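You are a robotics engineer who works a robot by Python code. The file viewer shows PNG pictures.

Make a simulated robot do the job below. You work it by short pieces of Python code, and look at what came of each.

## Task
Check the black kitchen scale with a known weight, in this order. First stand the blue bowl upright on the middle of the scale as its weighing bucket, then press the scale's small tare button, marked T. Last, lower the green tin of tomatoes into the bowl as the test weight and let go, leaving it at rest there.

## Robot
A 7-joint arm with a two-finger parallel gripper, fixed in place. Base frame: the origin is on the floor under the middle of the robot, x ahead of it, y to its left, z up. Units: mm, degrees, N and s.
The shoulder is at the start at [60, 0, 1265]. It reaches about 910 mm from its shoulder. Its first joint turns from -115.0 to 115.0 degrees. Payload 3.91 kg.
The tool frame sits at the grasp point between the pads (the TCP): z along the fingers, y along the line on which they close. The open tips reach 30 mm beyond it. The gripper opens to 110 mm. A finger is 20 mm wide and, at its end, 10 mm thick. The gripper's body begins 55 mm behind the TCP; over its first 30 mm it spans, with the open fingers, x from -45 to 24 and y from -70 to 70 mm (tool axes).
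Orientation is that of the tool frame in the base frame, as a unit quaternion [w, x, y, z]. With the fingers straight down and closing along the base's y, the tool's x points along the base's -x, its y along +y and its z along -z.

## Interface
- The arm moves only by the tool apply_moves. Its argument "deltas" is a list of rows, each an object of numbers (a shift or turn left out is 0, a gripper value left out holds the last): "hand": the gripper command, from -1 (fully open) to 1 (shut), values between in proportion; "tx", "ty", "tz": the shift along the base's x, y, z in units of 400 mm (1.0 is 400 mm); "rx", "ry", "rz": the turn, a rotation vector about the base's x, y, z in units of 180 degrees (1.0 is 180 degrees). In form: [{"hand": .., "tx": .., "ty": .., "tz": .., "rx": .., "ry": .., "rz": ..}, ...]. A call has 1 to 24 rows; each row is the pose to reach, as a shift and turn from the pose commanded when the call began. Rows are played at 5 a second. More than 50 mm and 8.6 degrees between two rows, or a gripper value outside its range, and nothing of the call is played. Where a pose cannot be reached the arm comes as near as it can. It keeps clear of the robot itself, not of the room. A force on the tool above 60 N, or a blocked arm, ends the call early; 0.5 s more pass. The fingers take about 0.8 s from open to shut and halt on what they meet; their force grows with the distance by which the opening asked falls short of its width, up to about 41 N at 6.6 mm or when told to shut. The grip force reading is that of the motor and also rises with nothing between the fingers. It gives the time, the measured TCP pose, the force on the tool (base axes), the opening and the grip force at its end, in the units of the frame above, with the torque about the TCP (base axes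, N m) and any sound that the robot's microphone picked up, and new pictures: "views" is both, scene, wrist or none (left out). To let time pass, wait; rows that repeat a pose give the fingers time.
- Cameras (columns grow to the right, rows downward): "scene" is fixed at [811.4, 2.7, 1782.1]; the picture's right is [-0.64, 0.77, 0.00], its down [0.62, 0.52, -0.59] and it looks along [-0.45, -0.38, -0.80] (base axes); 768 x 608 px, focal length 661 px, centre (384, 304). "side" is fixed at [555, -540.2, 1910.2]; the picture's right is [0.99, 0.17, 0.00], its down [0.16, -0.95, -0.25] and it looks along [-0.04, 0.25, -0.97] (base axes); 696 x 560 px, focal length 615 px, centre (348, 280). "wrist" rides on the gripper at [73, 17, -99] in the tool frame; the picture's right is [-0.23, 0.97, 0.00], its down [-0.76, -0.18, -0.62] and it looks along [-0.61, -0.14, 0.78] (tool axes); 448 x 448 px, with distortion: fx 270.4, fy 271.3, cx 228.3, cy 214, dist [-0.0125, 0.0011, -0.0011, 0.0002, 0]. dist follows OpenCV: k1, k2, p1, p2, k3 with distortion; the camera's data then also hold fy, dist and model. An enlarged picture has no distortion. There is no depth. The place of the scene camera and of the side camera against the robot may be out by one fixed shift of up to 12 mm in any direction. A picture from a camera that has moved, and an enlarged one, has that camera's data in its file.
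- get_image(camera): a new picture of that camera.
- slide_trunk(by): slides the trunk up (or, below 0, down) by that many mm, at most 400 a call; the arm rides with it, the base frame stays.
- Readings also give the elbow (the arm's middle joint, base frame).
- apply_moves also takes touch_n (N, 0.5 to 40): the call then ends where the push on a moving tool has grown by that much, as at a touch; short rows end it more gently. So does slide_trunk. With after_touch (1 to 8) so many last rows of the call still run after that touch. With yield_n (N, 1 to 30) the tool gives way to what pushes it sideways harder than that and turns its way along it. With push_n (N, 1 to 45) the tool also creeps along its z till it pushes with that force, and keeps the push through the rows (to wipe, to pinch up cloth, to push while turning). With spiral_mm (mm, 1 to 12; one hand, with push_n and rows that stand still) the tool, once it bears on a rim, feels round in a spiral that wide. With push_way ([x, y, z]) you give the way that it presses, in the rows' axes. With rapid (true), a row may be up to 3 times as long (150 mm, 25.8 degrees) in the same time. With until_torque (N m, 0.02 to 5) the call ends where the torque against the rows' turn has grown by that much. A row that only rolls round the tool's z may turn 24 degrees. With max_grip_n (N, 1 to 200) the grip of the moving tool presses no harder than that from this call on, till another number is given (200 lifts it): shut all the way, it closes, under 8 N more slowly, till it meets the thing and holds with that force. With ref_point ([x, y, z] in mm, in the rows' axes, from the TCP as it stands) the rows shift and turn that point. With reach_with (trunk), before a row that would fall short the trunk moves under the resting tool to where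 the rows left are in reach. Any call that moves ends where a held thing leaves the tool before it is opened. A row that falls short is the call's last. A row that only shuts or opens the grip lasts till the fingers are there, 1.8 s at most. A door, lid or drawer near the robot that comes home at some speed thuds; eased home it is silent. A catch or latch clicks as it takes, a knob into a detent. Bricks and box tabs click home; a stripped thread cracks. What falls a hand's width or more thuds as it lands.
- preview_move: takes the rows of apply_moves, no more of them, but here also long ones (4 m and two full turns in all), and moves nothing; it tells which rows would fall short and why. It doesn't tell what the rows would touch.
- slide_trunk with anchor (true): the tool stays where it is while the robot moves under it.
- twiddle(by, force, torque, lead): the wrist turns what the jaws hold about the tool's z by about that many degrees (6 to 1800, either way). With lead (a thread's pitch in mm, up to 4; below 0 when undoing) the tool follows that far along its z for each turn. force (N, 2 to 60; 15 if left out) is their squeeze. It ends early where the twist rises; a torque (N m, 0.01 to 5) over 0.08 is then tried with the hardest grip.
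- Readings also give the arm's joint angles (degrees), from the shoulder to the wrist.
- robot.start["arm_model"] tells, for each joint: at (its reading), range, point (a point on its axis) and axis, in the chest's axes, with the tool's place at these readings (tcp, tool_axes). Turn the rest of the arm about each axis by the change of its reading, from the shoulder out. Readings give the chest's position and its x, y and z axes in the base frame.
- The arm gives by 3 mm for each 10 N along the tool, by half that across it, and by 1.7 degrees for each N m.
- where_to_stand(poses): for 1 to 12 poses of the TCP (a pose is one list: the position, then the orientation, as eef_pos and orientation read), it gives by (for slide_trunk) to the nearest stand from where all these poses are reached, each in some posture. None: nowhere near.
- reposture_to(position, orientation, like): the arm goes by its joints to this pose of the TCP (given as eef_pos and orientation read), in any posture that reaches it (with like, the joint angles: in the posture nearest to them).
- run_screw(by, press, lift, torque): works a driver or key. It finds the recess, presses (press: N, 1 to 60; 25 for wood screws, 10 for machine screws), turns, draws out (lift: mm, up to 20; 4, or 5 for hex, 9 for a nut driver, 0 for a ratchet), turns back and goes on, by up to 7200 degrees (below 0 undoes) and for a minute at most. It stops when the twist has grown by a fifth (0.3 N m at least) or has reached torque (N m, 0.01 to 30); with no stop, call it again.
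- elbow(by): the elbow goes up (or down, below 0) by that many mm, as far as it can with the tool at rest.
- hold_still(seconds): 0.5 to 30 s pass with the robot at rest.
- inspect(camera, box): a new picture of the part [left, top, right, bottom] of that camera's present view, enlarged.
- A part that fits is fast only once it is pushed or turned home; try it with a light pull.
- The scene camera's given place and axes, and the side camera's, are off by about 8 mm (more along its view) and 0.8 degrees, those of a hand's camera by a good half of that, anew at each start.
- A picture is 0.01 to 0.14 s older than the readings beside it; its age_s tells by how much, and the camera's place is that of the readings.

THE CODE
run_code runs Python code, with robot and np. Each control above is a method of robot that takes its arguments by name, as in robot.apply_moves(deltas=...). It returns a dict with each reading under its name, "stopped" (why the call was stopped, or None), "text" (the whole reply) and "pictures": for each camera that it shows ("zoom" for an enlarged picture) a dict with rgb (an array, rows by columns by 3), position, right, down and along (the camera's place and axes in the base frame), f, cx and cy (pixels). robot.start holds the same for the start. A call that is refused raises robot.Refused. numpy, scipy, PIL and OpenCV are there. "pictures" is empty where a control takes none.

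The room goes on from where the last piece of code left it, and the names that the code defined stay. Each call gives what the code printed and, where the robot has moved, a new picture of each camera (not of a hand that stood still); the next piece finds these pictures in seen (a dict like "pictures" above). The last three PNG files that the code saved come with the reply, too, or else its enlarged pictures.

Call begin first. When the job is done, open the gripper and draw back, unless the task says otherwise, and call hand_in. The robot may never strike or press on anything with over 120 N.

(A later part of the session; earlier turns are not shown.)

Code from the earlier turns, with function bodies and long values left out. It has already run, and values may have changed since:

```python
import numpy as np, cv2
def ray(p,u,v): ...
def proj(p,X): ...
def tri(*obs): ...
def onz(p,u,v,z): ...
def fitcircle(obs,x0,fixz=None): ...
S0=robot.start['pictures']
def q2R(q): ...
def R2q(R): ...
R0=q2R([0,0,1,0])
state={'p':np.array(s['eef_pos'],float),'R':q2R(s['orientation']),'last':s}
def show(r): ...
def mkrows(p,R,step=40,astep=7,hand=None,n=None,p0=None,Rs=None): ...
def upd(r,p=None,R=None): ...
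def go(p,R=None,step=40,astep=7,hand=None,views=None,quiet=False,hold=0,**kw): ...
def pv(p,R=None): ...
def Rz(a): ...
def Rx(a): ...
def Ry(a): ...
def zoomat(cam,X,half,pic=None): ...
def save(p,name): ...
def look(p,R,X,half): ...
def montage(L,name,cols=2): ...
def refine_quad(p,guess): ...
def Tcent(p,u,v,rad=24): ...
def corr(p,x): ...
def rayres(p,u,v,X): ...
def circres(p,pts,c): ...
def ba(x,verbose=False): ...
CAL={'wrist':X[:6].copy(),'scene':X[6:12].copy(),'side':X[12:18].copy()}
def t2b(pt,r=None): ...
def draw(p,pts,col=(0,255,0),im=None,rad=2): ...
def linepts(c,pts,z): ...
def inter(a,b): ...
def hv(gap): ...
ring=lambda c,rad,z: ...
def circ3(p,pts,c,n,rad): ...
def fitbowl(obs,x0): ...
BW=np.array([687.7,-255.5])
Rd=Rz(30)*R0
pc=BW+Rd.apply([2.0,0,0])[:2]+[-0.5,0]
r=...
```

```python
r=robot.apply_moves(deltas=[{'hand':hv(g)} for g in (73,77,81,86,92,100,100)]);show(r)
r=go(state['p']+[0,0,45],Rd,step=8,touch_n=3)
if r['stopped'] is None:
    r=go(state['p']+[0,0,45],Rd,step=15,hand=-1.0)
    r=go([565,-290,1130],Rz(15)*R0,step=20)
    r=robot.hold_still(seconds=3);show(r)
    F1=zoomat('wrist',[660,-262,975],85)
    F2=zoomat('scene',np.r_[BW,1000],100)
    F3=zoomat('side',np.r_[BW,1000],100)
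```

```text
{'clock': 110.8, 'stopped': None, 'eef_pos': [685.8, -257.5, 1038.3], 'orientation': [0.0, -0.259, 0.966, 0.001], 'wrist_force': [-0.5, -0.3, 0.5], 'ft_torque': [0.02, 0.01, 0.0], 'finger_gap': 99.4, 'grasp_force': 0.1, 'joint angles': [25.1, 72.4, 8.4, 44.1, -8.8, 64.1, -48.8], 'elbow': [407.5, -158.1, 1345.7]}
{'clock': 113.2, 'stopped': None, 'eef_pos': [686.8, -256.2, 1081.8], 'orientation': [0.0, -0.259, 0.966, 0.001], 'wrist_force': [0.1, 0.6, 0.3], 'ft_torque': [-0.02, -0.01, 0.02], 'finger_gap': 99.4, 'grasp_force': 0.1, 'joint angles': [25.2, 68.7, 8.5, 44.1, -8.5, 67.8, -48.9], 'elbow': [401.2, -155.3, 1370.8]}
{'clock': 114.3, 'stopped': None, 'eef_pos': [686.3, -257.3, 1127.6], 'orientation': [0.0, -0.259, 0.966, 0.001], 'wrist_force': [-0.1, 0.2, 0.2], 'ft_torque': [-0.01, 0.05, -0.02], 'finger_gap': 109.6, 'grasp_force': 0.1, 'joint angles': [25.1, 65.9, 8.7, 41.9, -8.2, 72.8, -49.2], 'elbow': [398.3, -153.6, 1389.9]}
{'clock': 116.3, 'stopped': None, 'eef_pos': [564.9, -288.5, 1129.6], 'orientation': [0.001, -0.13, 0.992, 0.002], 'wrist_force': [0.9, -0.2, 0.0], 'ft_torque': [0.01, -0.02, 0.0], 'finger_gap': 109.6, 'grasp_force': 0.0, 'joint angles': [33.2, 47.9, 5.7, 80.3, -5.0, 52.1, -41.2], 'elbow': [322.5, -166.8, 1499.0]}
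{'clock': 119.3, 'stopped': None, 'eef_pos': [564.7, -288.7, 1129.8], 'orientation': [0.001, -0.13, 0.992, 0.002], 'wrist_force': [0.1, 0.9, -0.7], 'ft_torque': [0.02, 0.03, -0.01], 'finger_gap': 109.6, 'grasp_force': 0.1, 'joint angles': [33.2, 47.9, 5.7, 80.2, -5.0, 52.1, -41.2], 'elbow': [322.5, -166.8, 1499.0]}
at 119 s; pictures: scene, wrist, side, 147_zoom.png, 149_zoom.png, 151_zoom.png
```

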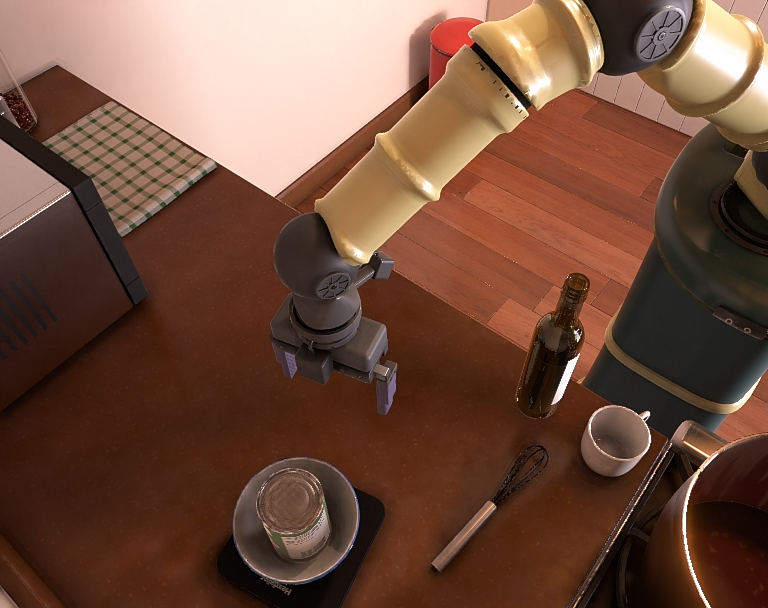

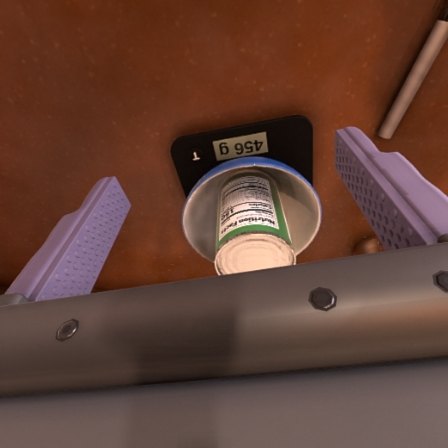

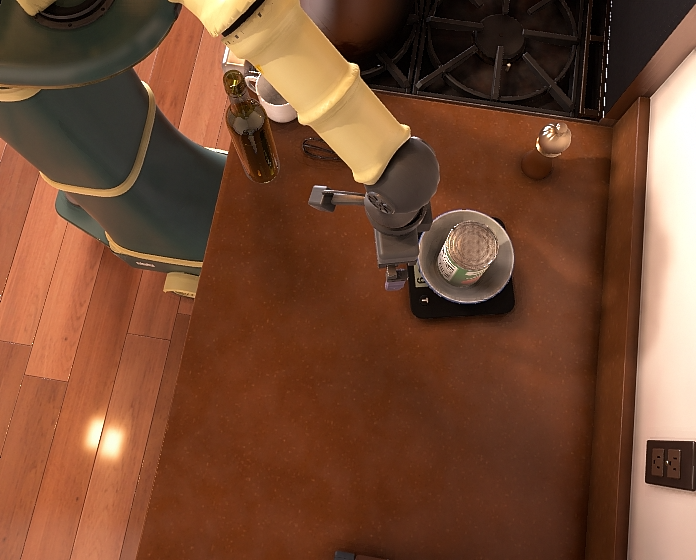

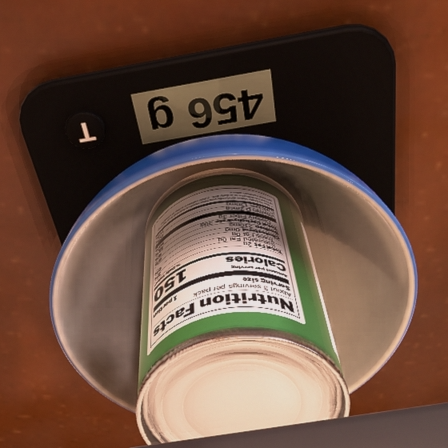

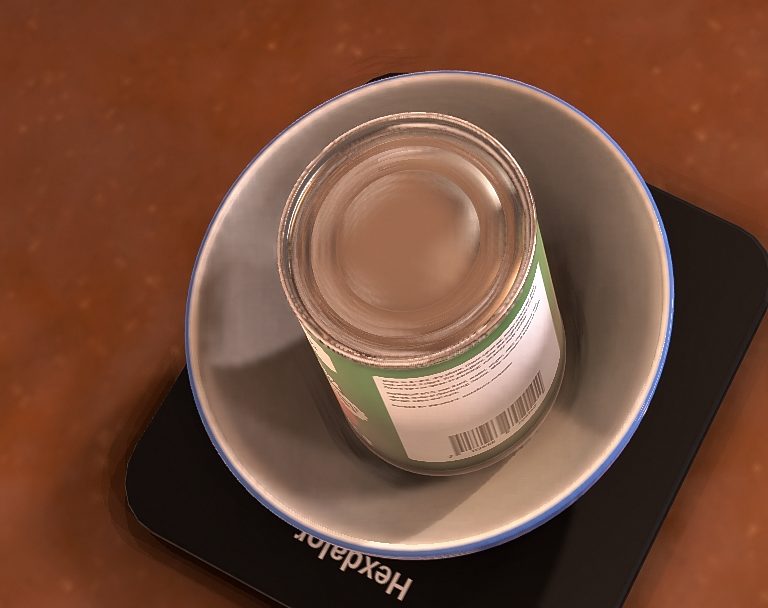

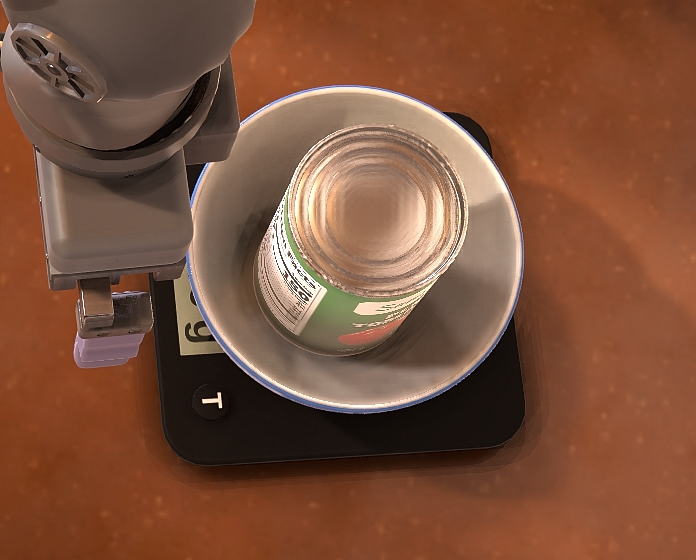

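```python
r=go([490,-380,1200],Rz(25)*R0,step=25)
r=robot.hold_still(seconds=6);show(r)
G2=zoomat('scene',np.r_[BW,1000],100)
G1=zoomat('wrist',[660,-262,965],55)
c=corr(G2,CAL['scene'])
print('bowl',fitcircle([(c,[(186,325),(450,71),(674,290),(420,550),(270,145),(600,128),(250,490),(600,470)])],[688,-255,1001,74.6],fixz=1001.5)[0])
print('tin top',fitcircle([(c,[(277,250),(420,112),(538,225),(400,368)])],[688,-255,1054,37.5],fixz=1054.5)[0])
a=np.array(F2['rgb']).astype(float);b=np.array(G2['rgb']).astype(float)
print('shift',cv2.phaseCorrelate(a[100:400,260:560].mean(2),b[100:400,260:560].mean(2)))
now=robot.get_image(camera='scene')['pictures']['scene']
save(np.hstack([np.array(S0['scene']['rgb']),np.array(now['rgb'])]),'cmp.png');save(G1,'g1.png');save(G2,'g2.png')
```

```text
{'clock': 121.7, 'stopped': None, 'eef_pos': [489.2, -380.4, 1200.2], 'orientation': [0.002, -0.216, 0.976, 0.002], 'wrist_force': [-0.4, 0.2, 0.3], 'ft_torque': [0.02, -0.01, 0.04], 'finger_gap': 109.6, 'grasp_force': 0.0, 'joint angles': [46.8, 41.9, 8.9, 78.9, -6.4, 59.8, -61.9], 'elbow': [261.5, -204.2, 1531.7]}
{'clock': 127.7, 'stopped': None, 'eef_pos': [489.4, -380.2, 1200.3], 'orientation': [0.002, -0.216, 0.976, 0.002], 'wrist_force': [0.8, 0.5, -0.1], 'ft_torque': [0.0, 0.0, 0.01], 'finger_gap': 109.6, 'grasp_force': 0.0, 'joint angles': [46.8, 41.9, 8.9, 78.8, -6.4, 59.8, -61.9], 'elbow': [261.5, -204.2, 1531.7]}
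bowl [ 687.6 -255.4  998.6   74.2]
tin top [ 687.4 -255.9 2338.8   37.8]
shift ((0.012340031184493228, -0.04538682837369379), 0.7898064472290286)
at 128 s; pictures: scene, wrist, side, cmp.png, g1.png, g2.png
```

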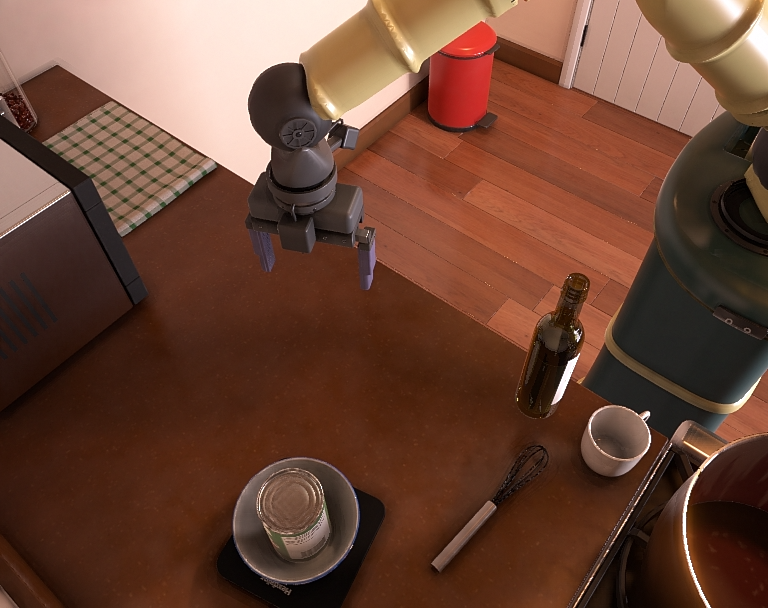

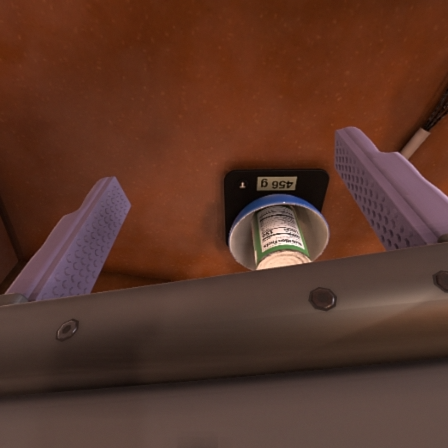

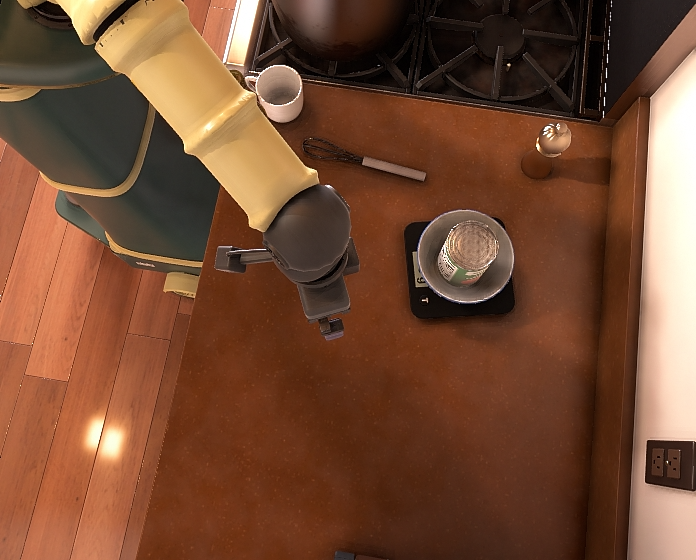

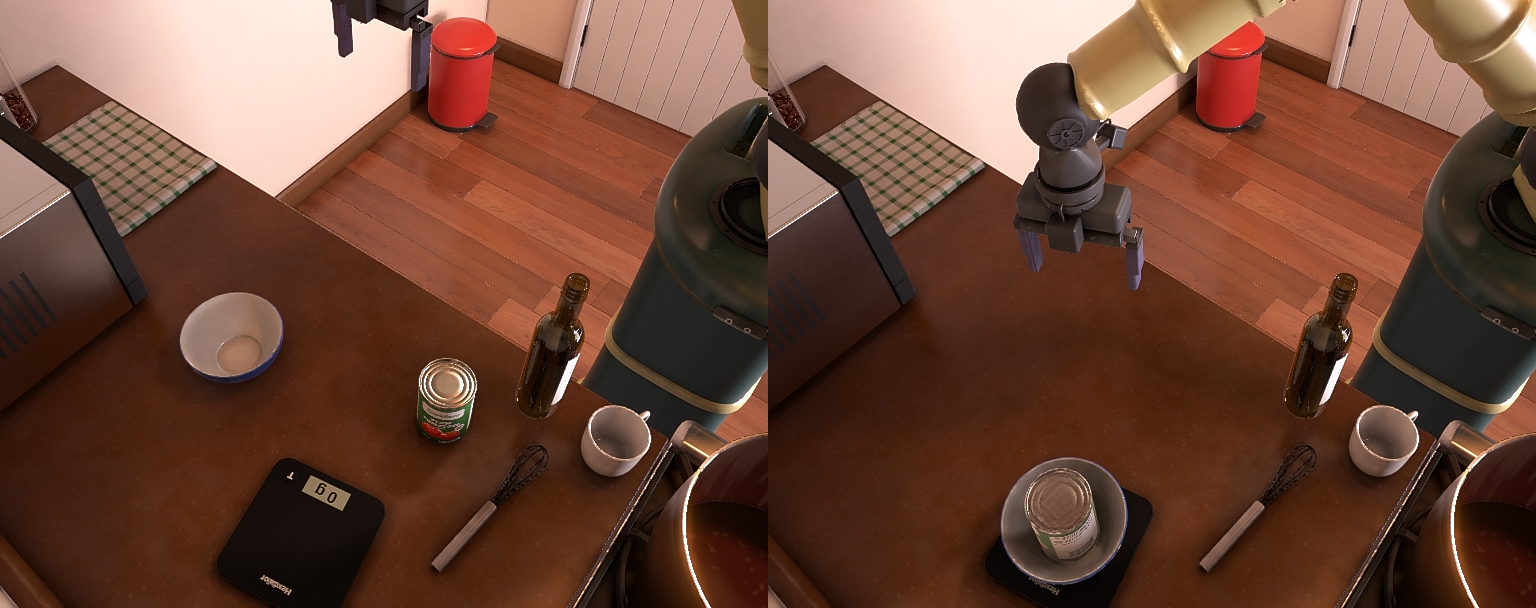

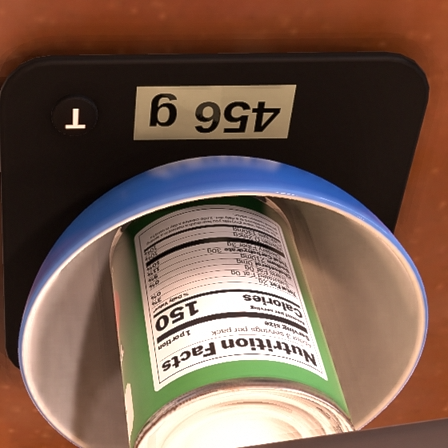

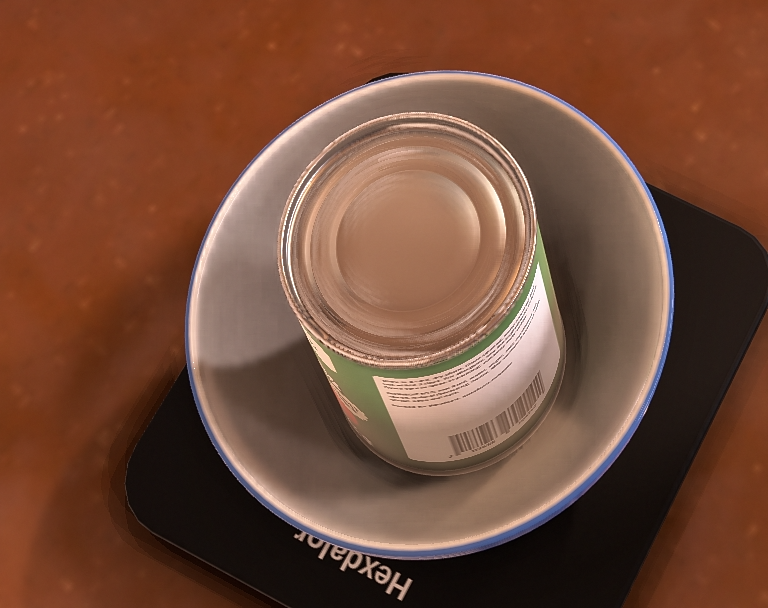

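Request:
hand_in()

```text
Handed in.
```

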